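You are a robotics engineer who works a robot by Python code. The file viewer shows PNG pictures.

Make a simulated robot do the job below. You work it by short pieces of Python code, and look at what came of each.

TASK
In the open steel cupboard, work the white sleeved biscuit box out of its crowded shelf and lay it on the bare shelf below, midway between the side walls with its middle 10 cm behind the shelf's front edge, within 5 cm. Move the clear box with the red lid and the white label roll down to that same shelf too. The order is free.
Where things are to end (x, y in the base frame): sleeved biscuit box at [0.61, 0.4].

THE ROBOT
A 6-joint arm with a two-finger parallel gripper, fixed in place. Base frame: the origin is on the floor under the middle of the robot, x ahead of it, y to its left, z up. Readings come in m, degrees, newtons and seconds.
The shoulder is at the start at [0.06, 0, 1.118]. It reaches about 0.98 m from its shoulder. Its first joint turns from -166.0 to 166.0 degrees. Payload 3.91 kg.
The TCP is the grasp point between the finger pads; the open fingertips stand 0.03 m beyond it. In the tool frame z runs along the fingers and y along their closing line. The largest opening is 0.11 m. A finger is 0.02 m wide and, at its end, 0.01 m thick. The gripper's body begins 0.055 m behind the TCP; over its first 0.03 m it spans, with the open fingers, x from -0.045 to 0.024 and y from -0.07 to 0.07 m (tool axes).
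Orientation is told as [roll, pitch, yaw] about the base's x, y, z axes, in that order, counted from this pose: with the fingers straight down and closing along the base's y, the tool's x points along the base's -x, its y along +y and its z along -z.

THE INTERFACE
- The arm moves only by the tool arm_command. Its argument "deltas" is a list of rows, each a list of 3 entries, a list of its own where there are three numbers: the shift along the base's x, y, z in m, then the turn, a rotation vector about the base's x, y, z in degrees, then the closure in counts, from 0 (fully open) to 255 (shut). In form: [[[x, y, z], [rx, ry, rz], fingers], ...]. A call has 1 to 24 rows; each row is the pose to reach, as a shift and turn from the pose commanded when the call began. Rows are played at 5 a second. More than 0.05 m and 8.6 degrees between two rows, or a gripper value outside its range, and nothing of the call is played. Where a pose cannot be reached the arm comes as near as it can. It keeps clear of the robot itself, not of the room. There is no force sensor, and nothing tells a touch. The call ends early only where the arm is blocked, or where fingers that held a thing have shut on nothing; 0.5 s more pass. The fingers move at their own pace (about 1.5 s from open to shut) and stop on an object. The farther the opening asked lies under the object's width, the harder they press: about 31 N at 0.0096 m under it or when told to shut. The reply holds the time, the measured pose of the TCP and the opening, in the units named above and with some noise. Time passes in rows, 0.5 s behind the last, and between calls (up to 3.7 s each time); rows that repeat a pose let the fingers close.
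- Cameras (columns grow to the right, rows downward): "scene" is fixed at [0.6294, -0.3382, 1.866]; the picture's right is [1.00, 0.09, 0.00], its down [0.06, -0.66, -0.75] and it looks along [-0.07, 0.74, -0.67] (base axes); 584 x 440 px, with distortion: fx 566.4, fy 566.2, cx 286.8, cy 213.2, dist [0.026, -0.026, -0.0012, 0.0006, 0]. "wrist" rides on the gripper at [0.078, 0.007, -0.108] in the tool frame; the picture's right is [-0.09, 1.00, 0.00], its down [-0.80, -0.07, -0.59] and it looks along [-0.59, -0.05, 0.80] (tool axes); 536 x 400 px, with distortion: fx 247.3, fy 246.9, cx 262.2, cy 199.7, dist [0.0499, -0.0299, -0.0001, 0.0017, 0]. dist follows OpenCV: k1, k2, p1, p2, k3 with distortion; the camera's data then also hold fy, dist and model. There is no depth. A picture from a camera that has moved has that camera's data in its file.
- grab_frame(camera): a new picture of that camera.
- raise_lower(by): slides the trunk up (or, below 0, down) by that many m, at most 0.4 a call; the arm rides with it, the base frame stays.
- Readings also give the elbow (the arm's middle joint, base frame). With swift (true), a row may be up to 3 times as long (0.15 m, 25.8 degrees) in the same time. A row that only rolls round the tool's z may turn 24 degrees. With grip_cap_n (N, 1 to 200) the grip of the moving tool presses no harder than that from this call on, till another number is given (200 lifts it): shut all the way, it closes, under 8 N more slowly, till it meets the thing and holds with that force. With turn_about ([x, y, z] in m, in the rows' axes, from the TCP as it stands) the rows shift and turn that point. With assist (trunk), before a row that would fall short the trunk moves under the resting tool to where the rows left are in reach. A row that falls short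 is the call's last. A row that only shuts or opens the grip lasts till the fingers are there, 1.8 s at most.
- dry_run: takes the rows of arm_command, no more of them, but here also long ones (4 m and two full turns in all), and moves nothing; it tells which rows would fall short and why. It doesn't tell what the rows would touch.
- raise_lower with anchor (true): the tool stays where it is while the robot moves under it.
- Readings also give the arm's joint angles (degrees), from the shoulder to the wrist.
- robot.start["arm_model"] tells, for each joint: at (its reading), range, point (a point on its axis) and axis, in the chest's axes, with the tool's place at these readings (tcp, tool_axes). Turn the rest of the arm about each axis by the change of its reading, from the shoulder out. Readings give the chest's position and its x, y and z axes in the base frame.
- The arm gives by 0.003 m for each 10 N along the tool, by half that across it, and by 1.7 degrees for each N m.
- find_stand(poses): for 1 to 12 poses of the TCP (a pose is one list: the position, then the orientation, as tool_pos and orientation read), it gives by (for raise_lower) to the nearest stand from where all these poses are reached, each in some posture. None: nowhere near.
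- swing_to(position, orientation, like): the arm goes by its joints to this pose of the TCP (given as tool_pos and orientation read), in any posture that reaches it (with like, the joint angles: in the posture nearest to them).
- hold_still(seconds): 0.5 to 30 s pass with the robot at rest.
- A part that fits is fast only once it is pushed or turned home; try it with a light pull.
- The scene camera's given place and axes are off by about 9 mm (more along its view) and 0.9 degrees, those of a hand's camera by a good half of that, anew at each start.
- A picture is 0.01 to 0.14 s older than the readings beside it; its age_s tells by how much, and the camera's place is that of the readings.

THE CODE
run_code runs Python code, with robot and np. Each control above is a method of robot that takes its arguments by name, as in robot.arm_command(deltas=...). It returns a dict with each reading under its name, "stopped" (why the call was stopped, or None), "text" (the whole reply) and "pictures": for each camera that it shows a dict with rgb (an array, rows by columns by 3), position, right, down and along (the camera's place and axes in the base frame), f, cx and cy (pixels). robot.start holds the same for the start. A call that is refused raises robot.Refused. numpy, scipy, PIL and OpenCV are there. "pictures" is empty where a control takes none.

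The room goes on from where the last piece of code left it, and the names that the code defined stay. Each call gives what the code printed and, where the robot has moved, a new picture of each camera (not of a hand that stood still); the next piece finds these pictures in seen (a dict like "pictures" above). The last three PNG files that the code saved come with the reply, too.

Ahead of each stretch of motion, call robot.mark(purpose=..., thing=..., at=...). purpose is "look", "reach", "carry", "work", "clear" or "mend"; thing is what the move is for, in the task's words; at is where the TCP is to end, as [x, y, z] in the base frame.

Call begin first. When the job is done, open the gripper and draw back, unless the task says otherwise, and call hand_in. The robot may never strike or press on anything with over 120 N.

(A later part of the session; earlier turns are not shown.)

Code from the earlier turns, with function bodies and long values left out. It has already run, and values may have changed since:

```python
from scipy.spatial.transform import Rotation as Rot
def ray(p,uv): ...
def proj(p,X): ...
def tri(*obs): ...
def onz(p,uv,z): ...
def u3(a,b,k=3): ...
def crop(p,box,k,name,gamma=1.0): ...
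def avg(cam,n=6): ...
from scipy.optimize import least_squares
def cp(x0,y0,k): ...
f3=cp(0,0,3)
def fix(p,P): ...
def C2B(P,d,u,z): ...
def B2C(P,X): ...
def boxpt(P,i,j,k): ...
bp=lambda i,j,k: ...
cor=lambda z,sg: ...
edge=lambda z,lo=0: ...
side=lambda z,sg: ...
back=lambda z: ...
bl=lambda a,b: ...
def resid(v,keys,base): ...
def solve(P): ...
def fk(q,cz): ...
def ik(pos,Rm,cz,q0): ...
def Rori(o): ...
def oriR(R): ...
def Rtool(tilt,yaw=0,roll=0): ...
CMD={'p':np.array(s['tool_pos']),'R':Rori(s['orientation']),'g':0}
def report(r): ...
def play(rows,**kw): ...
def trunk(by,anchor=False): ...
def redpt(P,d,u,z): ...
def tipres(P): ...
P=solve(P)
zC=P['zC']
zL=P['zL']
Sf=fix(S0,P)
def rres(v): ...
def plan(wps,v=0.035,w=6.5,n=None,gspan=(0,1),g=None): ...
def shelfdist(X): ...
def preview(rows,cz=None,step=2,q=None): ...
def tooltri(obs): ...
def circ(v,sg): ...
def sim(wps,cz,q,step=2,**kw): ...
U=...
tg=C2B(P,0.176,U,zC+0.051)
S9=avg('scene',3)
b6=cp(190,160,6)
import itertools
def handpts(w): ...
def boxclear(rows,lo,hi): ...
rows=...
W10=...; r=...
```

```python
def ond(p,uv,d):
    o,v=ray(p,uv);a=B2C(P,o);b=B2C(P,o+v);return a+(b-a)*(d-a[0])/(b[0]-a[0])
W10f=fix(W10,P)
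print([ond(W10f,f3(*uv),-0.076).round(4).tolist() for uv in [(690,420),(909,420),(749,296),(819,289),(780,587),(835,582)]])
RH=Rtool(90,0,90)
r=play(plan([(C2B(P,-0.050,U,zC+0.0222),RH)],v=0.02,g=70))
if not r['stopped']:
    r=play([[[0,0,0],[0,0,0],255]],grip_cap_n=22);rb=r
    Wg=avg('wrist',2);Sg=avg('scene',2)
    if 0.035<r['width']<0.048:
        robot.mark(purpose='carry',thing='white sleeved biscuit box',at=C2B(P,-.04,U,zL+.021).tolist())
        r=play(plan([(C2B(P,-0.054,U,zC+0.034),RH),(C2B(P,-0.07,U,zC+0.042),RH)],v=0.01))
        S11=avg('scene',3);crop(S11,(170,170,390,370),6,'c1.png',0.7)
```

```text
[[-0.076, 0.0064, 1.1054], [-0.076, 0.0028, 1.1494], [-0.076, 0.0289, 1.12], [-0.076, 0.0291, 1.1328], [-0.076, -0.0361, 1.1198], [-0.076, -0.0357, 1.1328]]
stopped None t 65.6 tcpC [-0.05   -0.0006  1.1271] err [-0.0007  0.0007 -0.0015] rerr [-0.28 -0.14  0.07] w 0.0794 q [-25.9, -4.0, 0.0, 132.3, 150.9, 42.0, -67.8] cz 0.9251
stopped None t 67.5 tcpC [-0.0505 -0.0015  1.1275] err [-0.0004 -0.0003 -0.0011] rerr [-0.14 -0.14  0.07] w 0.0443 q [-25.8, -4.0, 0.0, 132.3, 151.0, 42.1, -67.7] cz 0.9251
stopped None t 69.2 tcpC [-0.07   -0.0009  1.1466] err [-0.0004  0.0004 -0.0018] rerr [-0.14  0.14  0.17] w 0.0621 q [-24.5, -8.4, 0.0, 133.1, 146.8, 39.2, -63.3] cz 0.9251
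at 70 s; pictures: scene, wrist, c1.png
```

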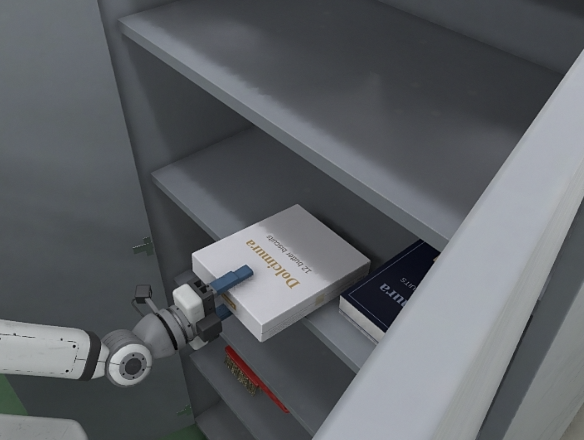

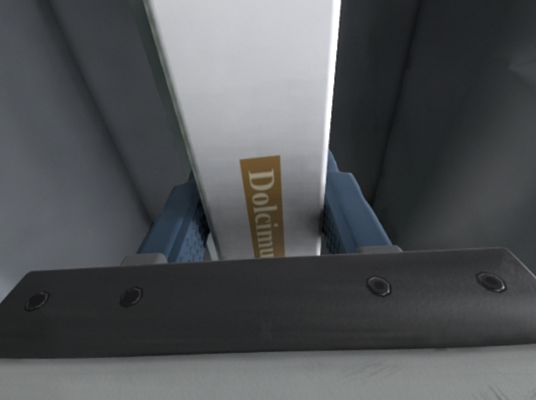

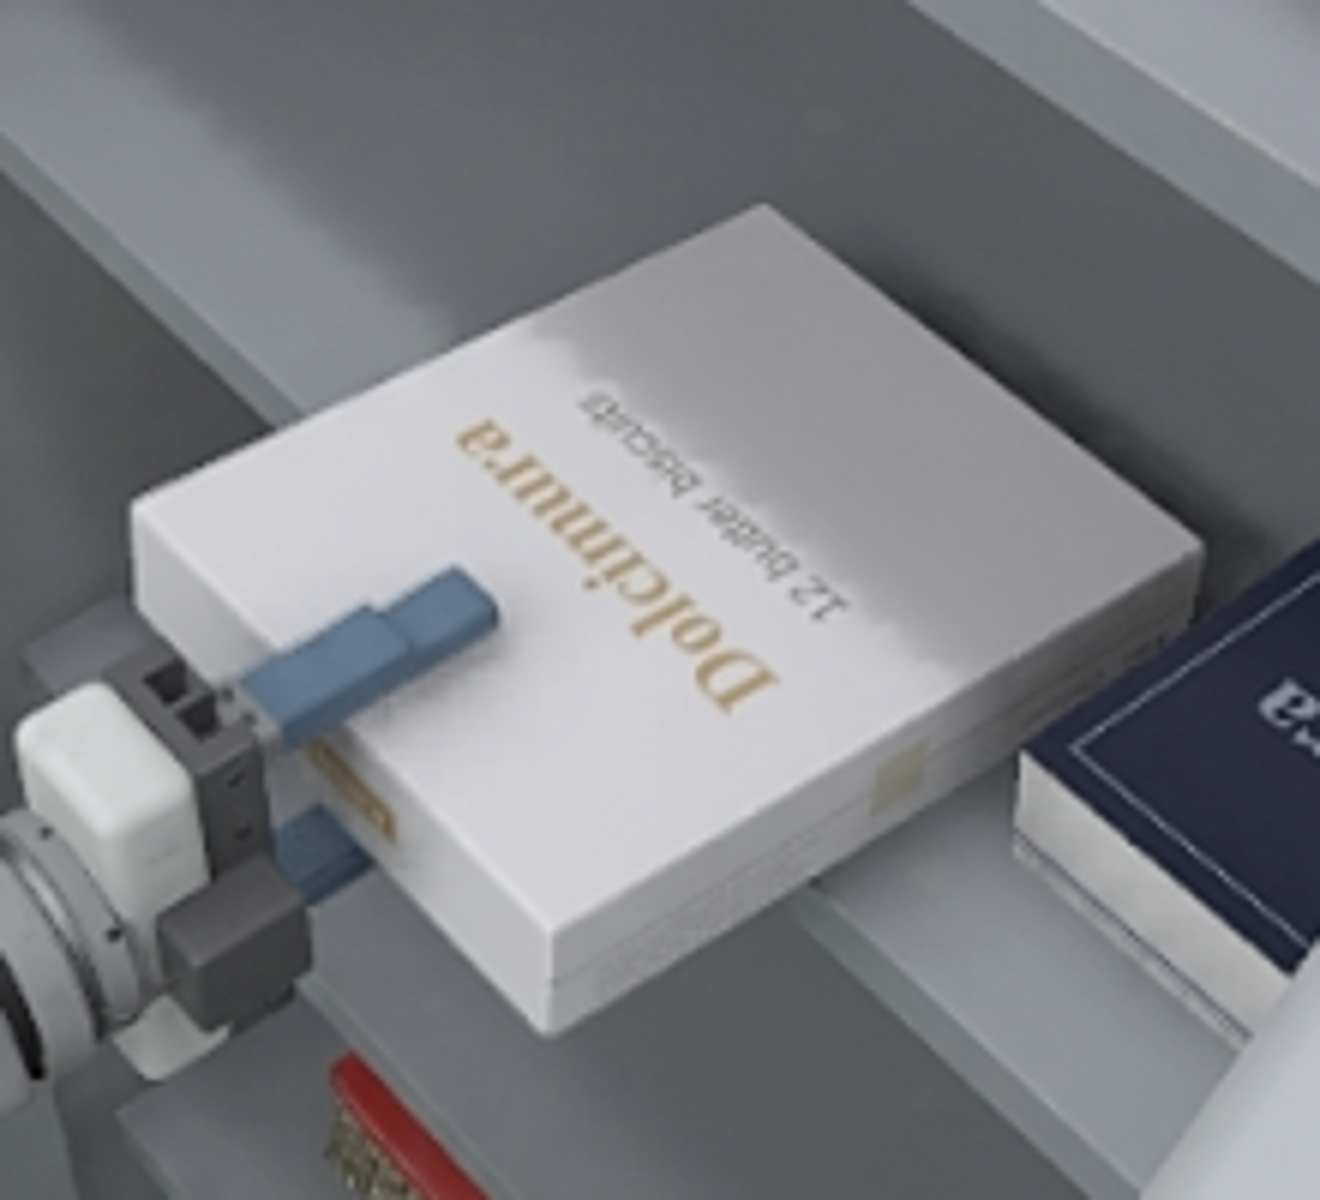

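```python
print(r['text']);print(rb['text']);print(CMD['g'])
W11=avg('wrist',3)
crop(Wg,(100,100,430,290),5,'c1.png',0.7);crop(W11,(100,100,430,290),5,'c2.png',0.7);crop(Sg,(170,170,390,370),6,'c3.png',0.7)
e6=cp(170,170,6)
def boxfit(obs,x0):
    def pt(v,i,j,k):
        c=v[:3]+Rot.from_euler('xyz',v[3:],degrees=True).apply([i*P['bl']/2,j*P['bw']/2,(k-.5)*P['bh']]);return C2B(P,*c)
    R=least_squares(lambda v:np.concatenate([proj(p,pt(v,*ijk))[0]-uv for p,uv,ijk in obs]),x0,x_scale=[.01,.01,.01,3,3,3])
    print('centre',R.x[:3].round(4),'rpy',R.x[3:].round(2),'res',R.fun.round(1));print('bottom corners',[B2C(P,pt(R.x,i,j,0)).round(4).tolist() for i in(-1,1) for j in(-1,1)]);return R.x
bx=boxfit([(Sf,e6(130,503),(-1,1,1)),(Sf,e6(134,603),(-1,1,0)),(Sf,e6(552,933),(-1,-1,1)),(Sf,e6(550,1038),(-1,-1,0)),(Sf,e6(1206,541),(1,-1,1)),(Sf,e6(765,200),(1,1,1))],[.025,0,zC+.04,0,0,0])
```

```text
time: 69.2
tool_pos: [0.483, 0.2719, 1.1466]
orientation: [89.8, 0.0, -45.1]
width: 0.0621
joint angles: [-24.5, -8.4, 0.0, 133.1, 146.8, 39.2, -63.3]
elbow: [0.0406, -0.0101, 1.3248]
joints allow a turn about the tool's z of: [230.0, -110.0]
trunk travel left (down, up): [-0.351, 0.259]
chest position: [-0.0004, 0.0009, 0.9251]
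chest axes: [[1.0, 0.0, -0.0001], [0.0, 1.0, -0.0001], [0.0001, 0.0001, 1.0]]
time: 67.5
tool_pos: [0.4972, 0.2852, 1.1275]
orientation: [90.0, -0.2, -45.2]
width: 0.0443
joint angles: [-25.8, -4.0, 0.0, 132.3, 151.0, 42.1, -67.7]
elbow: [0.0666, 0.006, 1.3262]
joints allow a turn about the tool's z of: [240.0, -100.0]
trunk travel left (down, up): [-0.351, 0.259]
chest position: [-0.0005, 0.0008, 0.9251]
chest axes: [[1.0, 0.0, 0.0], [0.0, 1.0, 0.0], [0.0, 0.0, 1.0]]
255
centre [ 0.025  -0.0025  1.1391] rpy [ 0.19  4.58 -0.04] res [-0.1 -0.3  0.4  0.4  0.2  0.  -0.3 -0.   0.1  0.1 -0.2 -0.1]
bottom corners [[-0.0963, -0.1012, 1.1274], [-0.0962, 0.0965, 1.128], [0.1428, -0.1013, 1.1082], [0.143, 0.0964, 1.1089]]
at 70 s; pictures: c1.png, c2.png, c3.png
```

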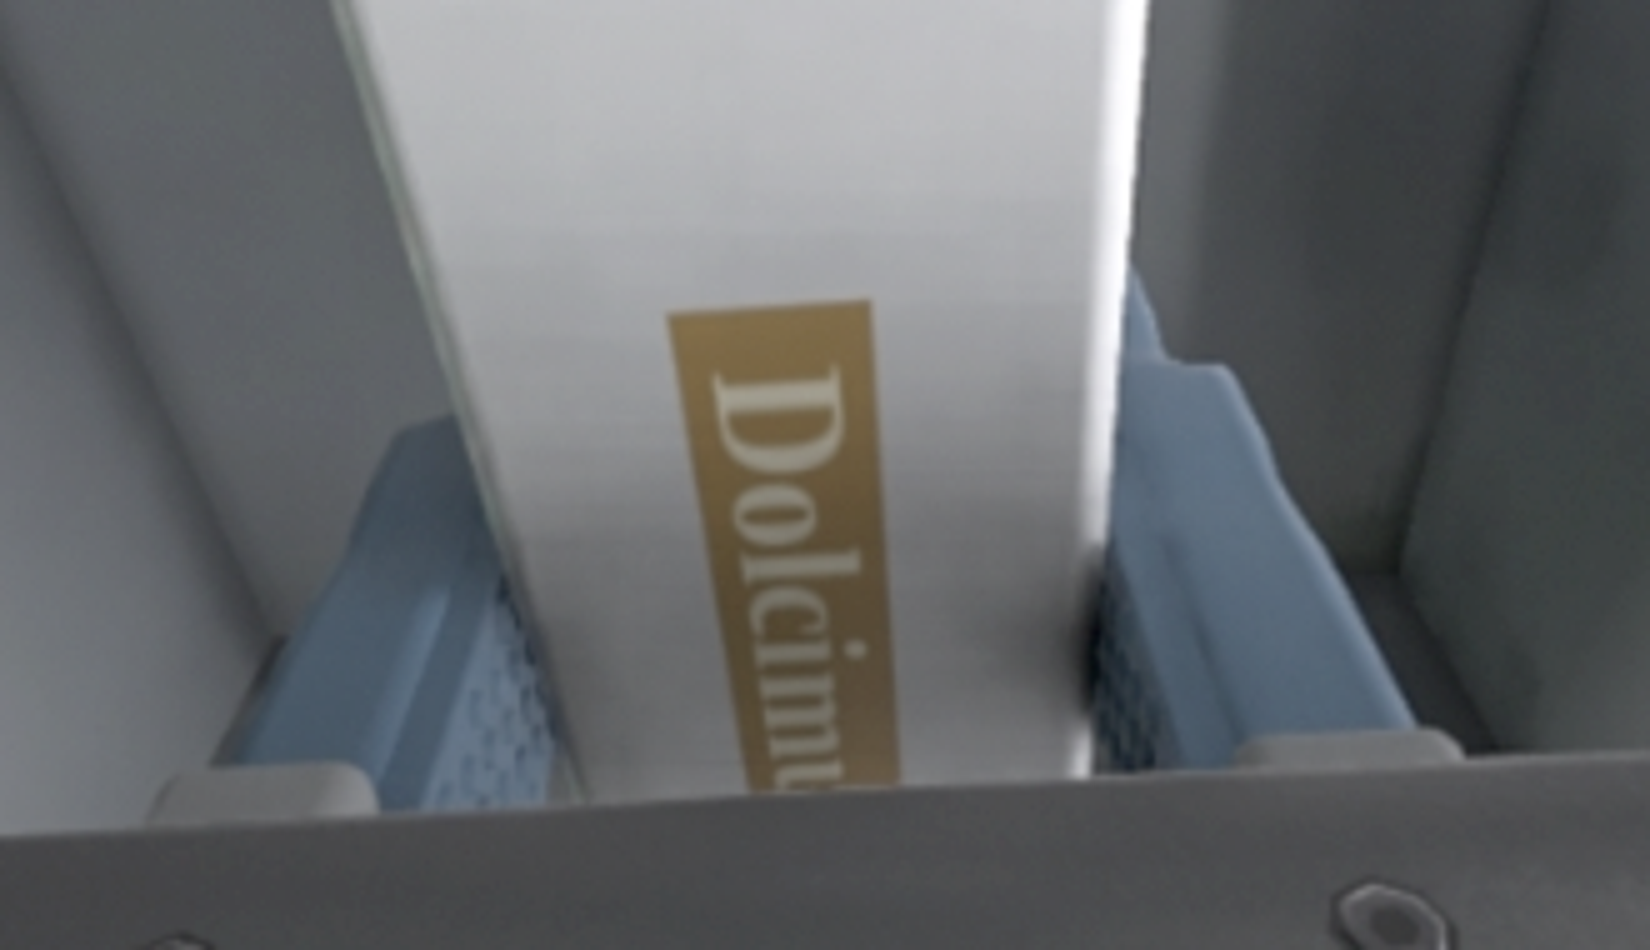

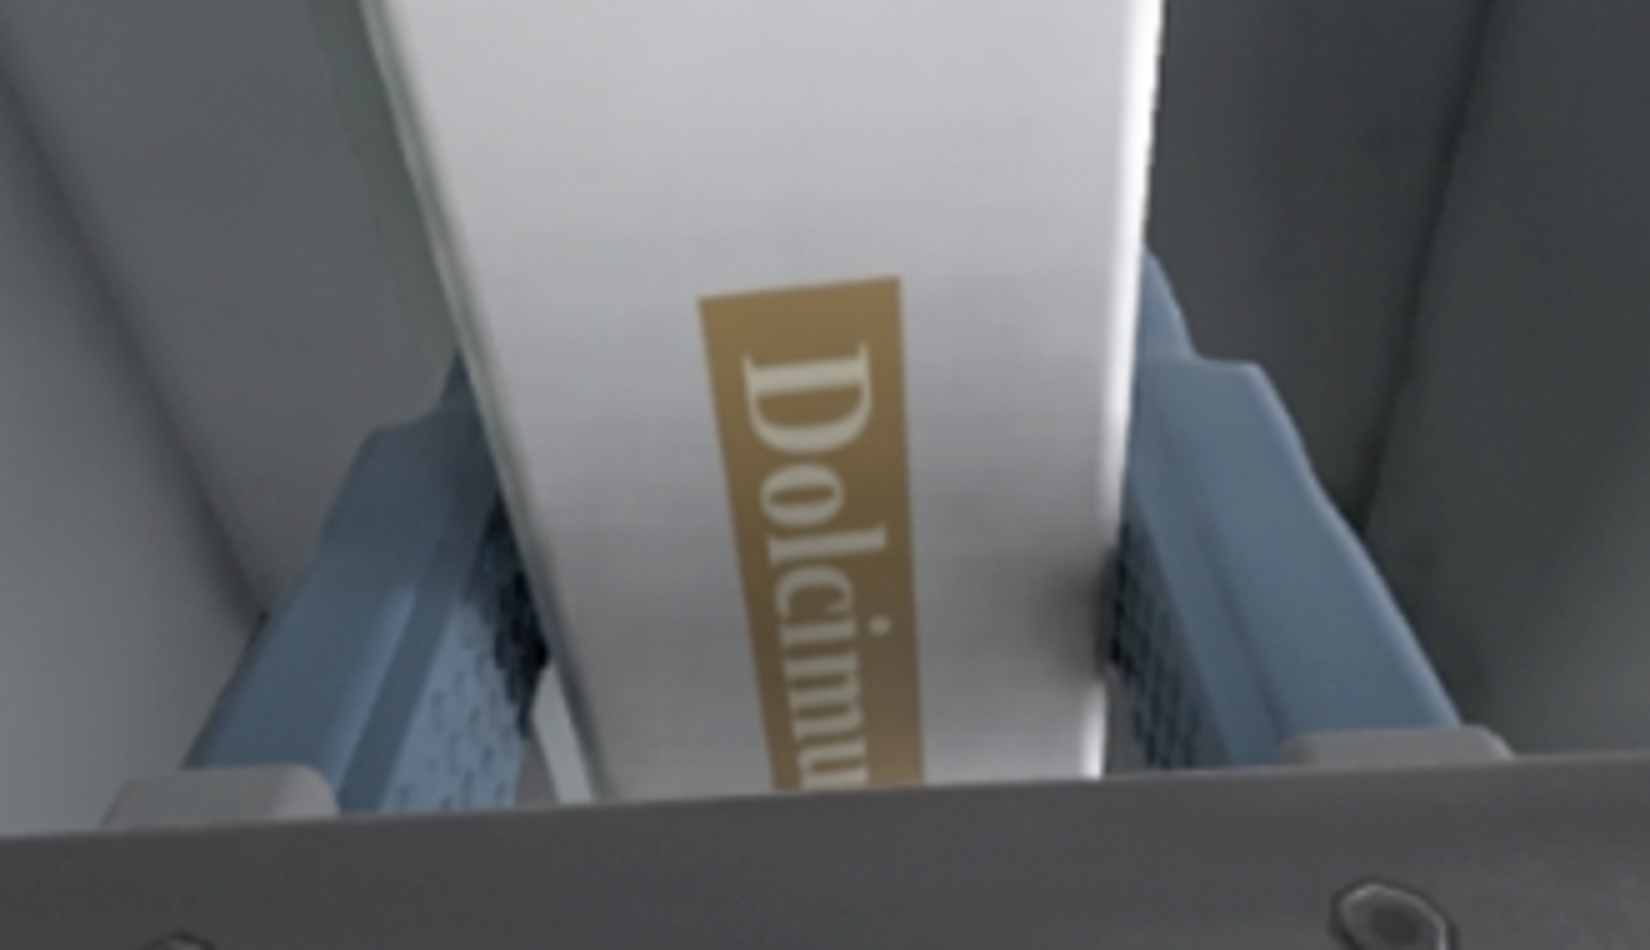

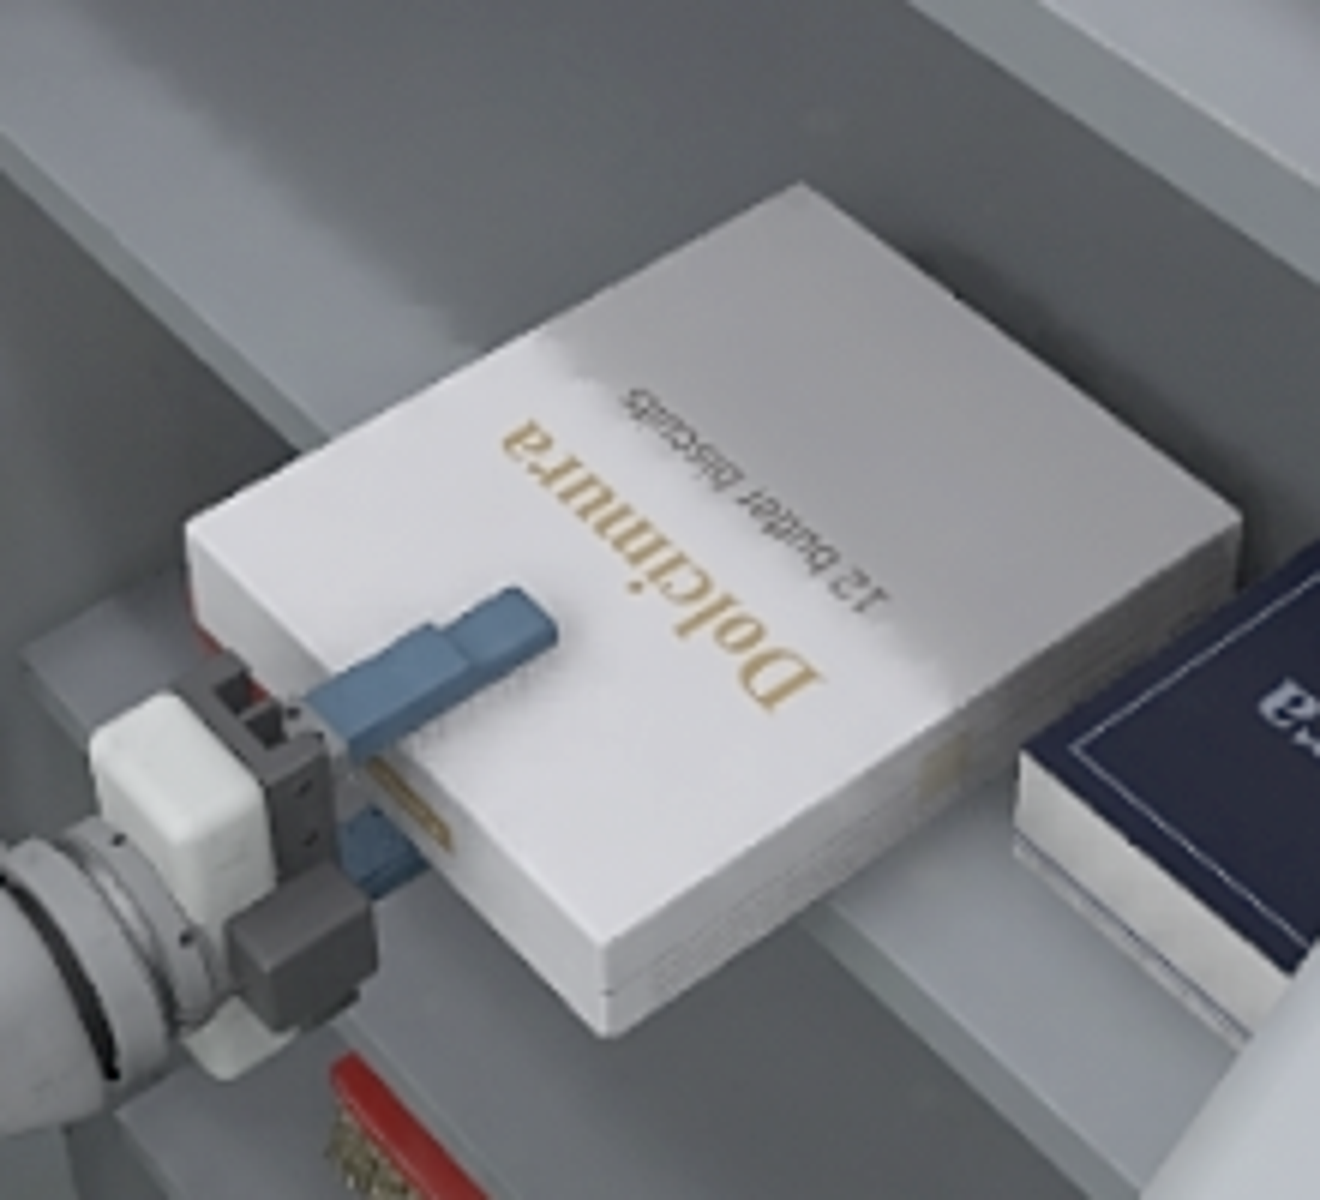

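```python
r=robot.hold_still(seconds=0.5);report(r)
W12=avg('wrist',2);S12=avg('scene',2)
crop(W12,(100,100,430,290),5,'c1.png',0.7);crop(S12,(170,170,390,370),6,'c2.png',0.7)
```

```text
stopped None t 70.1 tcpC [-0.0705 -0.      1.1448] err [-0.0014  0.0007 -0.0036] rerr [-0.49  0.36 -0.03] w 0.0446 q [-24.6, -8.5, 0.0, 133.1, 146.8, 38.8, -63.2] cz 0.9251
at 70 s; pictures: scene, wrist, c1.png, c2.png
```

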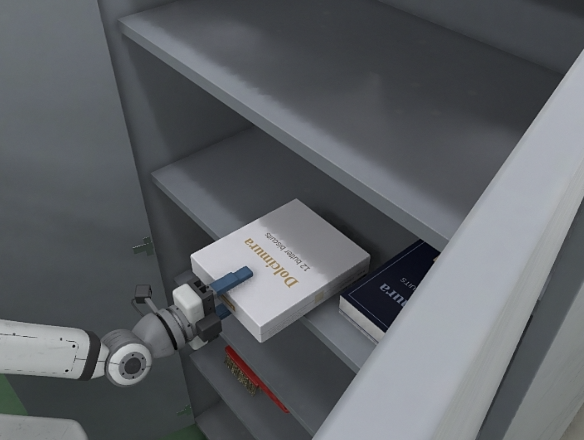

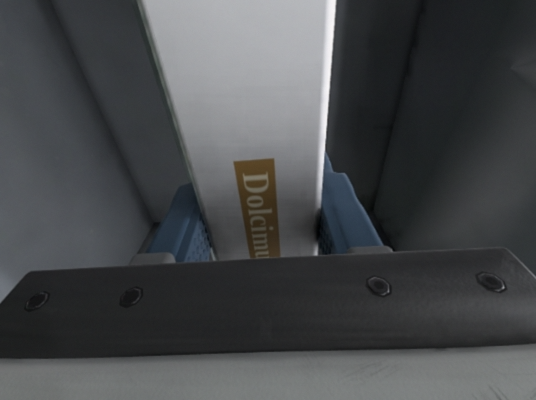

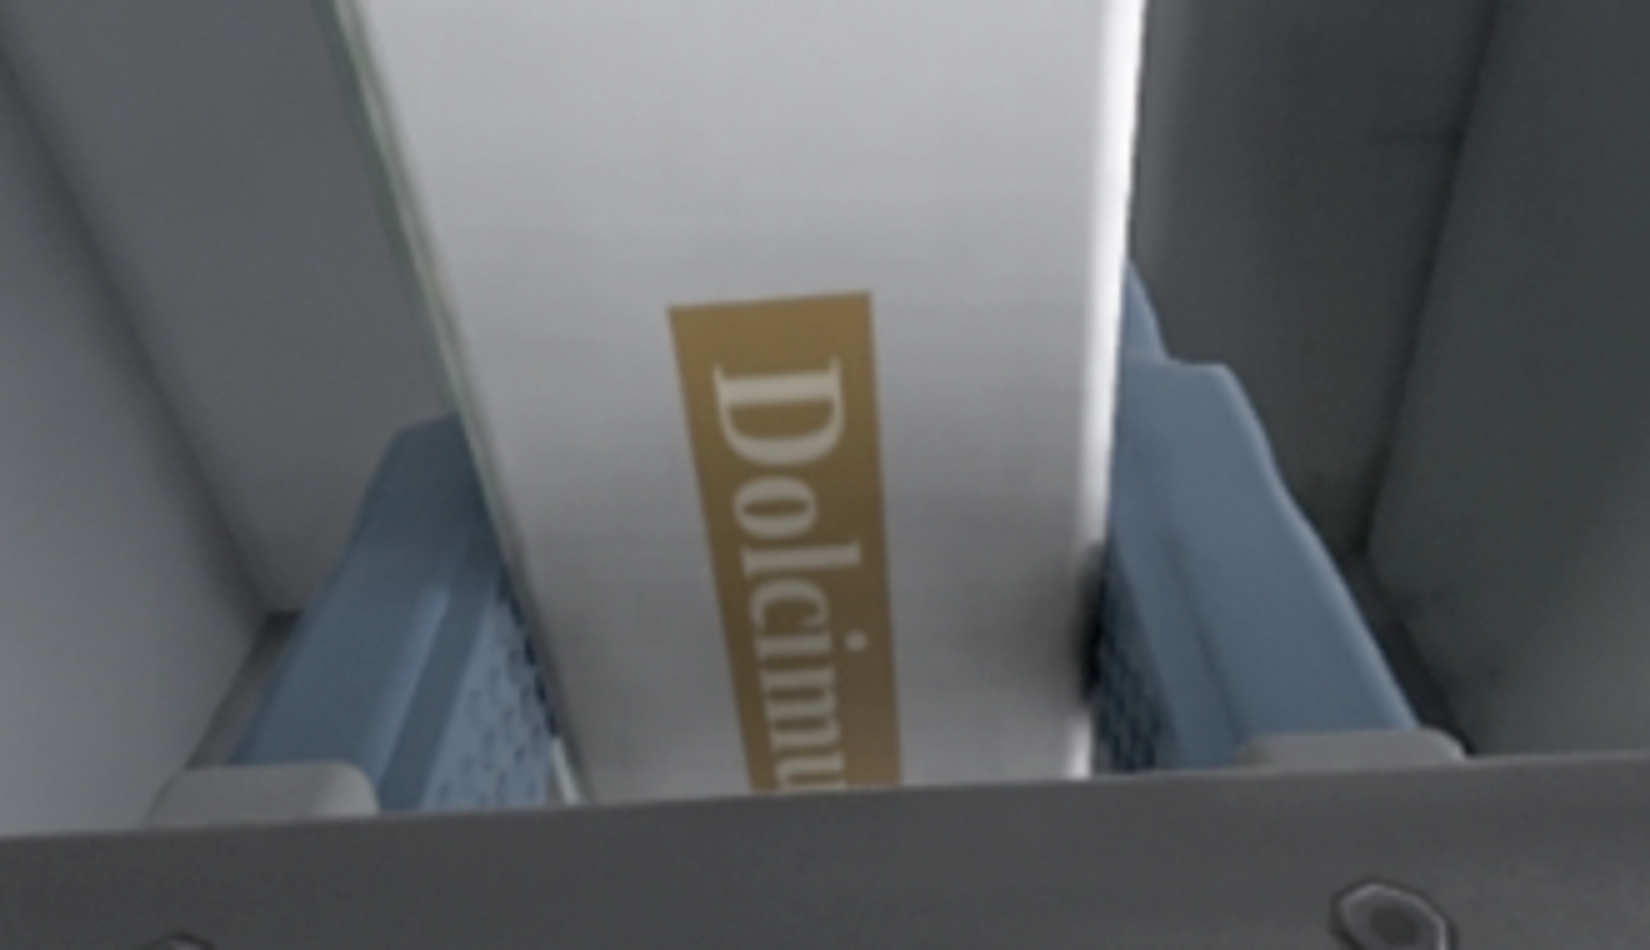

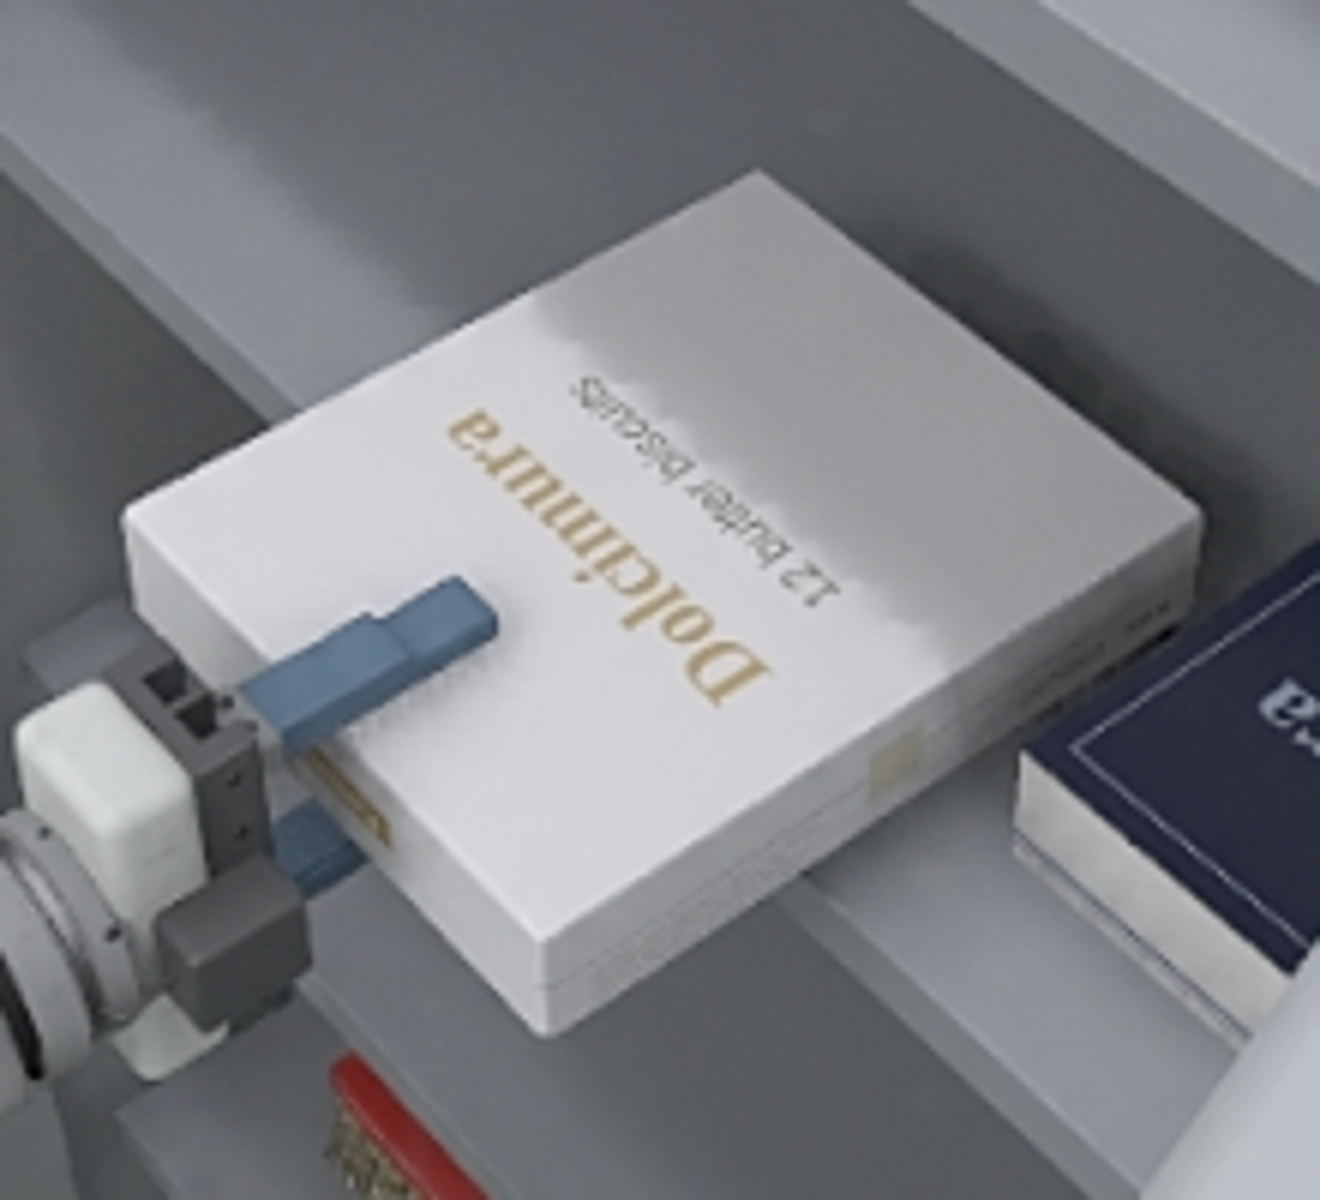

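```python
bx=boxfit([(Sf,e6(121,513),(-1,1,1)),(Sf,e6(133,610),(-1,1,0)),(Sf,e6(543,942),(-1,-1,1)),(Sf,e6(546,1040),(-1,-1,0)),(Sf,e6(1204,508),(1,-1,1)),(Sf,e6(758,167),(1,1,1))],[.025,0,zC+.04,0,0,0])
rows=plan([(C2B(P,-0.17,-0.005,zC+0.056),RH),(C2B(P,-0.24,-0.035,zC+0.062),RH)],v=0.022);preview(rows,step=1)
print(robot.dry_run(deltas=rows)['text'])
```

```text
centre [ 0.0237 -0.0019  1.1454] rpy [-0.01  0.58 -0.02] res [-0.3 -0.4  0.4  0.1 -0.1 -0.   0.2  0.2  0.  -0.  -0.2  0.1]
bottom corners [[-0.0965, -0.1007, 1.1256], [-0.0964, 0.097, 1.1256], [0.1434, -0.1008, 1.1232], [0.1435, 0.0969, 1.1231]]
0 True [-0.077 -0.002  1.15 ] [-24.  -9.   0. 134. 146.  39. -63.] elb [-0.588  0.113  1.326] wr [-0.282 -0.001  1.15 ] cam [-0.185  0.076  1.157] clear 0.245
1 True [-0.09  -0.002  1.152] [-23. -11.   0. 135. 145.  39. -61.] elb [-0.601  0.119  1.325] wr [-0.295 -0.002  1.152] cam [-0.198  0.076  1.159] clear 0.259
2 True [-0.11  -0.002  1.155] [-22. -15.   0. 137. 142.  39. -58.] elb [-0.62   0.129  1.322] wr [-0.315 -0.002  1.155] cam [-0.218  0.076  1.162] clear 0.279
3 True [-0.13  -0.003  1.158] [-20. -18.   0. 139. 138.  39. -55.] elb [-0.638  0.139  1.318] wr [-0.335 -0.003  1.158] cam [-0.238  0.075  1.165] clear 0.298
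4 True [-0.149 -0.004  1.16 ] [-18. -21.   0. 141. 134.  40. -52.] elb [-0.655  0.151  1.313] wr [-0.354 -0.004  1.16 ] cam [-0.257  0.074  1.167] clear 0.318
5 True [-0.168 -0.005  1.162] [-15. -23.   0. 142. 130.  40. -48.] elb [-0.67   0.165  1.307] wr [-0.373 -0.005  1.162] cam [-0.276  0.073  1.169] clear 0.337
6 True [-0.186 -0.008  1.164] [-12. -26.   0. 144. 125.  42. -44.] elb [-0.681  0.181  1.301] wr [-0.391 -0.008  1.164] cam [-0.294  0.07   1.171] clear 0.355
7 True [-0.204 -0.015  1.166] [ -7. -28.   0. 144. 120.  45. -39.] elb [-0.685  0.199  1.296] wr [-0.409 -0.015  1.166] cam [-0.312  0.063  1.173] clear 0.374
8 True [-0.222 -0.024  1.167] [ -1. -30.   0. 145. 114.  49. -35.] elb [-0.681  0.217  1.292] wr [-0.427 -0.024  1.167] cam [-0.33   0.054  1.174] clear 0.392
9 True [-0.234 -0.031  1.168] [  3. -30.   0. 145. 111.  52. -32.] elb [-0.676  0.229  1.29 ] wr [-0.439 -0.031  1.168] cam [-0.342  0.047  1.175] clear 0.403
10 True [-0.24  -0.035  1.168] [  5. -31.   0. 145. 109.  54. -31.] elb [-0.672  0.234  1.289] wr [-0.445 -0.035  1.168] cam [-0.348  0.043  1.175] clear 0.409
would fall short: row 8, 9, 10, 11 (row 8: the arm would meet the robot's body; short by 0.018 m and 0.0 degrees; no clear posture reaches the last pose from here; it does with the tool turned by [0.0, 0.0, 15.0] degrees about the base axes; with assist the robot looks for a place from which the rows are in reach)
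at 70 s; pictures: scene, wrist
```

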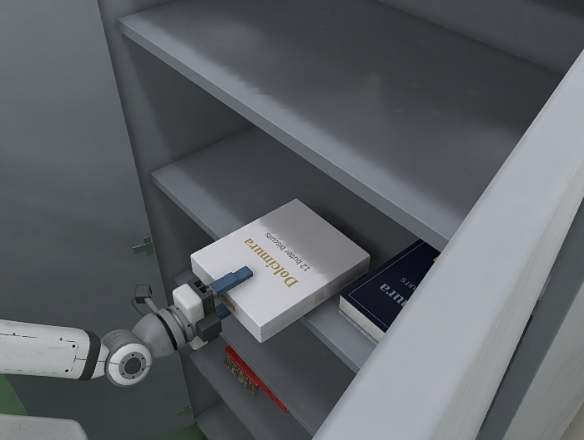

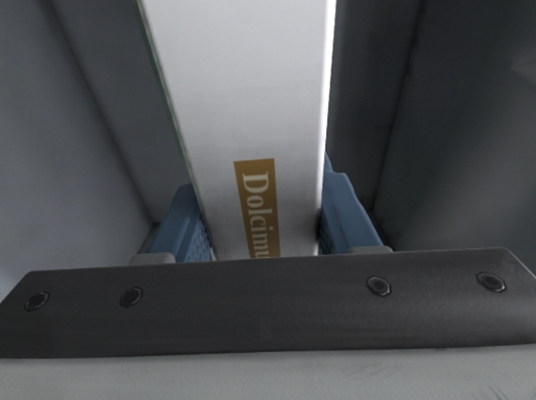

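```python
for z,u,yw in [(0.062,-0.08,0),(0.062,-0.11,0),(0.09,-0.035,0),(0.09,-0.07,0),(0.09,-0.10,0),(0.12,-0.035,0),(0.12,-0.07,0),(0.15,-0.0,0)]:
    rows=plan([(C2B(P,-0.16,-0.006,zC+z*0.9),RH),(C2B(P,-0.24,u,zC+z),Rtool(90,yw,90))],v=0.022)
    print(z,u,len(rows),robot.dry_run(deltas=rows)['text'][:150])
```

```text
0.062 -0.08 12 would fall short: row 8, 9, 10, 11 (row 8: the arm would meet the robot's body; short by 0.005 m and 0.0 degrees; another posture of the arm reaches t
0.062 -0.11 13 every row is in reach
0.09 -0.035 11 would fall short: row 7, 8, 9, 10, 11 (row 7: the arm would meet the robot's body; short by 0.005 m and 0.0 degrees; no clear posture reaches the last
0.09 -0.07 12 would fall short: row 8, 9, 10, 11, 12 (row 8: the arm would meet the robot's body; short by 0.019 m and 0.0 degrees; the last pose is in reach with t
0.09 -0.1 13 would fall short: row 8, 9, 10, 11, 12, 13 (row 8: the arm would meet the robot's body; short by 0.014 m and 0.0 degrees; another posture of the arm r
0.12 -0.035 11 would fall short: row 7, 8, 9, 10, 11 (row 7: the arm would meet the robot's body; short by 0.009 m and 0.0 degrees; the last pose is in reach with th
0.12 -0.07 12 would fall short: row 7, 8, 9, 10, 11, 12 (row 7: the arm would meet the robot's body; short by 0.005 m and 0.0 degrees; the last pose is in reach wit
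0.15 -0.0 12 would fall short: row 8, 9, 10, 11, 12 (row 8: the arm would meet the robot's body; short by 0.014 m and 0.0 degrees; the last pose is in reach with t
at 70 s; pictures: scene, wrist
```

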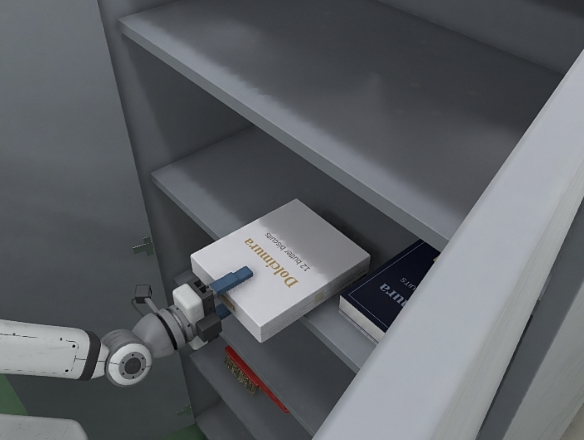

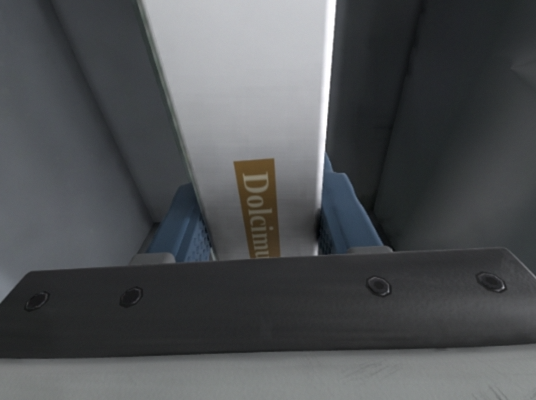

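```python
dk=B2C(P,onz(Sf,e6(1014,850),zC));print('dark corner',dk)
rows=plan([(C2B(P,-0.16,-0.003,zC+0.056),RH),(C2B(P,-0.197,-0.055,zC+0.06),RH),(C2B(P,-0.24,-0.135,zC+0.062),RH)],v=0.022);preview(rows,step=1)
cl=[]
for x in rows:
    c=B2C(P,CMD['p']+x[0]);cl.append(np.hypot(max(0,dk[0]-(c[0]+.214)),max(0,c[1]-.1-dk[1])))
print(np.round(cl,3))
dr=robot.dry_run(deltas=rows)['text'];print(dr)
if 'every row' in dr and min(cl)>0.012:
    r=play(rows,grip_cap_n=200)
    S13=avg('scene',2);crop(S13,(100,220,400,440),5,'c1.png',0.7)
```

```text
dark corner [ 0.0515 -0.1235  1.1064]
0 True [-0.078 -0.002  1.15 ] [-24. -10.   0. 134. 146.  39. -63.] elb [-0.59   0.114  1.326] wr [-0.283 -0.001  1.15 ] cam [-0.186  0.076  1.157] clear 0.247
1 True [-0.094 -0.002  1.152] [-23. -12.   0. 135. 144.  39. -61.] elb [-0.605  0.121  1.324] wr [-0.299 -0.002  1.152] cam [-0.202  0.076  1.159] clear 0.263
2 True [-0.116 -0.002  1.156] [-21. -16.   0. 138. 141.  39. -57.] elb [-0.627  0.132  1.321] wr [-0.321 -0.002  1.156] cam [-0.224  0.076  1.163] clear 0.285
3 True [-0.136 -0.002  1.159] [-19. -19.   0. 139. 137.  39. -54.] elb [-0.645  0.143  1.316] wr [-0.341 -0.002  1.159] cam [-0.244  0.076  1.166] clear 0.305
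4 True [-0.153 -0.003  1.162] [-17. -21.   0. 141. 133.  40. -51.] elb [-0.66   0.155  1.312] wr [-0.358 -0.003  1.162] cam [-0.261  0.075  1.169] clear 0.322
5 True [-0.168 -0.006  1.163] [-15. -23.   0. 142. 130.  41. -47.] elb [-0.669  0.166  1.307] wr [-0.373 -0.006  1.163] cam [-0.276  0.072  1.17 ] clear 0.337
6 True [-0.18  -0.022  1.165] [ -9. -24.   0. 142. 124.  44. -43.] elb [-0.665  0.177  1.307] wr [-0.385 -0.022  1.165] cam [-0.288  0.056  1.172] clear 0.349
7 True [-0.191 -0.044  1.166] [ -3. -23.   0. 141. 118.  49. -39.] elb [-0.653  0.184  1.308] wr [-0.396 -0.044  1.166] cam [-0.299  0.034  1.173] clear 0.360
8 True [-0.202 -0.063  1.167] [  2. -22.   0. 141. 114.  53. -37.] elb [-0.641  0.188  1.31 ] wr [-0.407 -0.062  1.167] cam [-0.31   0.015  1.174] clear 0.371
9 True [-0.212 -0.08   1.167] [  7. -21.   0. 140. 111.  57. -35.] elb [-0.629  0.189  1.312] wr [-0.417 -0.08   1.167] cam [-0.32  -0.002  1.174] clear 0.381
10 True [-0.222 -0.098  1.168] [ 11. -20.   0. 139. 108.  61. -34.] elb [-0.617  0.186  1.315] wr [-0.427 -0.098  1.168] cam [-0.33  -0.02   1.175] clear 0.391
11 True [-0.231 -0.116  1.168] [ 15. -18.   0. 137. 106.  64. -33.] elb [-0.605  0.179  1.317] wr [-0.436 -0.116  1.168] cam [-0.339 -0.038  1.175] clear 0.401
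12 True [-0.237 -0.129  1.168] [ 18. -17.   0. 136. 104.  67. -33.] elb [-0.598  0.173  1.319] wr [-0.442 -0.129  1.168] cam [-0.345 -0.051  1.175] clear 0.406
13 True [-0.24  -0.135  1.168] [ 19. -16.   0. 136. 104.  68. -33.] elb [-0.595  0.17   1.32 ] wr [-0.445 -0.135  1.168] cam [-0.348 -0.057  1.175] clear 0.409
[0.022 0.022 0.022 0.021 0.021 0.018 0.018 0.028 0.039 0.049 0.059 0.069
 0.075 0.078]
every row is in reach
stopped None t 73.3 tcpC [-0.242  -0.135   1.1678] err [-0.0014 -0.0014 -0.0006] rerr [-0.21  0.35  0.07] w 0.0443 q [19.5, -16.1, 0.0, 136.0, 103.2, 67.7, -32.3] cz 0.9251
at 73 s; pictures: scene, wrist, c1.png
```

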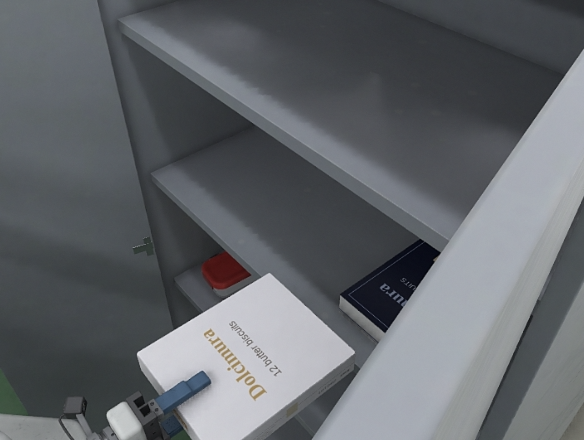

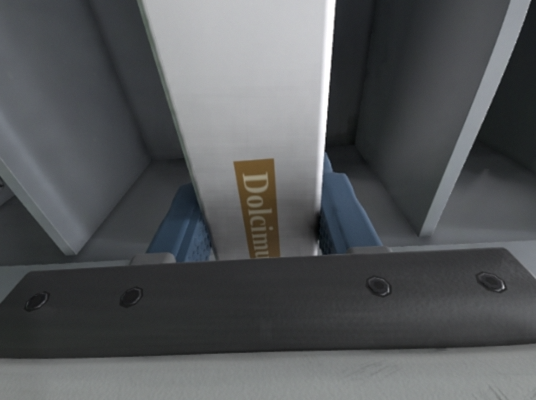

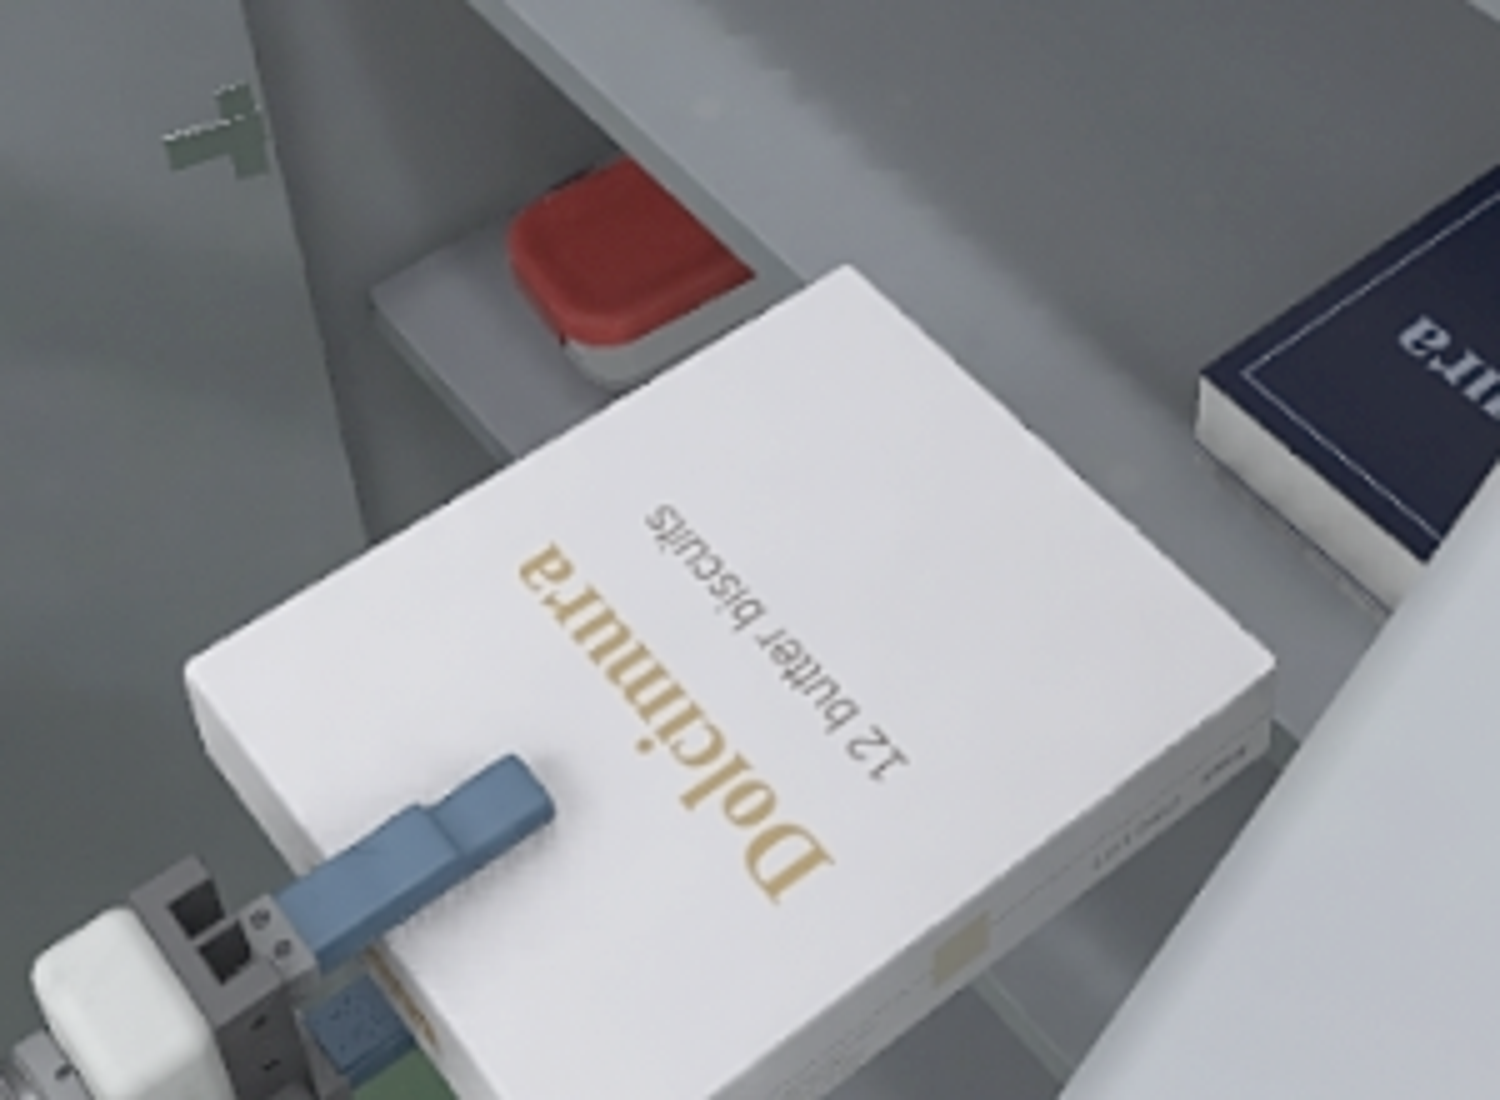

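```python
h5=cp(100,220,5)
cs=[B2C(P,onz(Sf,h5(*uv),1.1678+.02)) for uv in [(846,263),(1277,661),(183,668)]];print(cs)
if max(cs[0][0],cs[1][0])<-0.018:
    r=trunk(-0.346)
    rows=plan([(C2B(P,-0.15,-0.04,zL+0.052),RH),(C2B(P,-0.05,0.001,zL+0.037),RH),(C2B(P,-0.041,0.001,zL+0.028),RH)],v=0.022)
    end=np.array(rows[-1][0])
    for dz in (0.003,0.005,0.006): rows.append([(end-[0,0,dz]).tolist(),rows[-1][1],255])
    preview(rows,step=2);print(robot.dry_run(deltas=rows)['text'])
    W14=avg('wrist',2);crop(W14,(0,0,536,300),3,'c1.png',0.8)
print(B2C(P,[.61,.40,0]))
```

```text
[array([-0.0277, -0.0372,  1.1878]), array([-0.0284, -0.2342,  1.1878]), array([-0.2669, -0.0367,  1.1878])]
stopped None t 77.9 tcpC [-0.2413 -0.1341  0.8232] err [-0.0015 -0.0003  0.0008] rerr [ 0.07  0.21 -0.03] w 0.0443 q [19.3, -16.1, 0.0, 136.0, 103.6, 67.6, -32.4] cz 0.5787
0 True [-0.236 -0.129  0.822] [ 18. -17.   0. 136. 105.  66. -33.] elb [-0.598  0.173  0.973] wr [-0.441 -0.129  0.822] cam [-0.344 -0.051  0.829] clear 0.405
2 True [-0.214 -0.099  0.82 ] [ 10. -19.   0. 138. 109.  60. -35.] elb [-0.616  0.18   0.97 ] wr [-0.419 -0.099  0.82 ] cam [-0.322 -0.021  0.827] clear 0.384
4 True [-0.186 -0.067  0.816] [  0. -19.   0. 139. 117.  52. -39.] elb [-0.631  0.172  0.969] wr [-0.391 -0.067  0.816] cam [-0.294  0.011  0.823] clear 0.355
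6 True [-0.154 -0.042  0.812] [ -9. -18.   0. 139. 126.  46. -46.] elb [-0.632  0.154  0.971] wr [-0.359 -0.042  0.812] cam [-0.262  0.036  0.819] clear 0.323
8 True [-0.117 -0.021  0.808] [-17. -14.   0. 137. 136.  42. -54.] elb [-0.616  0.132  0.976] wr [-0.322 -0.021  0.808] cam [-0.225  0.057  0.815] clear 0.285
10 True [-0.075 -0.004  0.803] [-24.  -9.   0. 133. 146.  39. -62.] elb [-0.586  0.113  0.98 ] wr [-0.28  -0.003  0.803] cam [-0.183  0.074  0.81 ] clear 0.244
12 True [-0.046  0.001  0.793] [-27.  -5.   0. 131. 151.  40. -67.] elb [-0.556  0.102  0.981] wr [-0.251  0.001  0.793] cam [-0.154  0.079  0.8  ] clear 0.213
14 True [-0.041  0.001  0.785] [-27.  -3.   0. 131. 152.  41. -68.] elb [-0.547  0.099  0.98 ] wr [-0.246  0.001  0.785] cam [-0.149  0.079  0.792] clear 0.207
16 True [-0.041  0.001  0.782] [-27.  -3.   0. 131. 152.  42. -69.] elb [-0.545  0.098  0.98 ] wr [-0.246  0.001  0.782] cam [-0.149  0.079  0.789] clear 0.207
would fall short: row 4, 5 (row 4: the arm would meet the robot's body; short by 0.02 m and 0.0 degrees; another posture of the arm reaches the last pose; with assist the robot looks for a place from which the rows are in reach)
[0.1104 0.0007 0.    ]
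at 78 s; pictures: scene, wrist, c1.png
```

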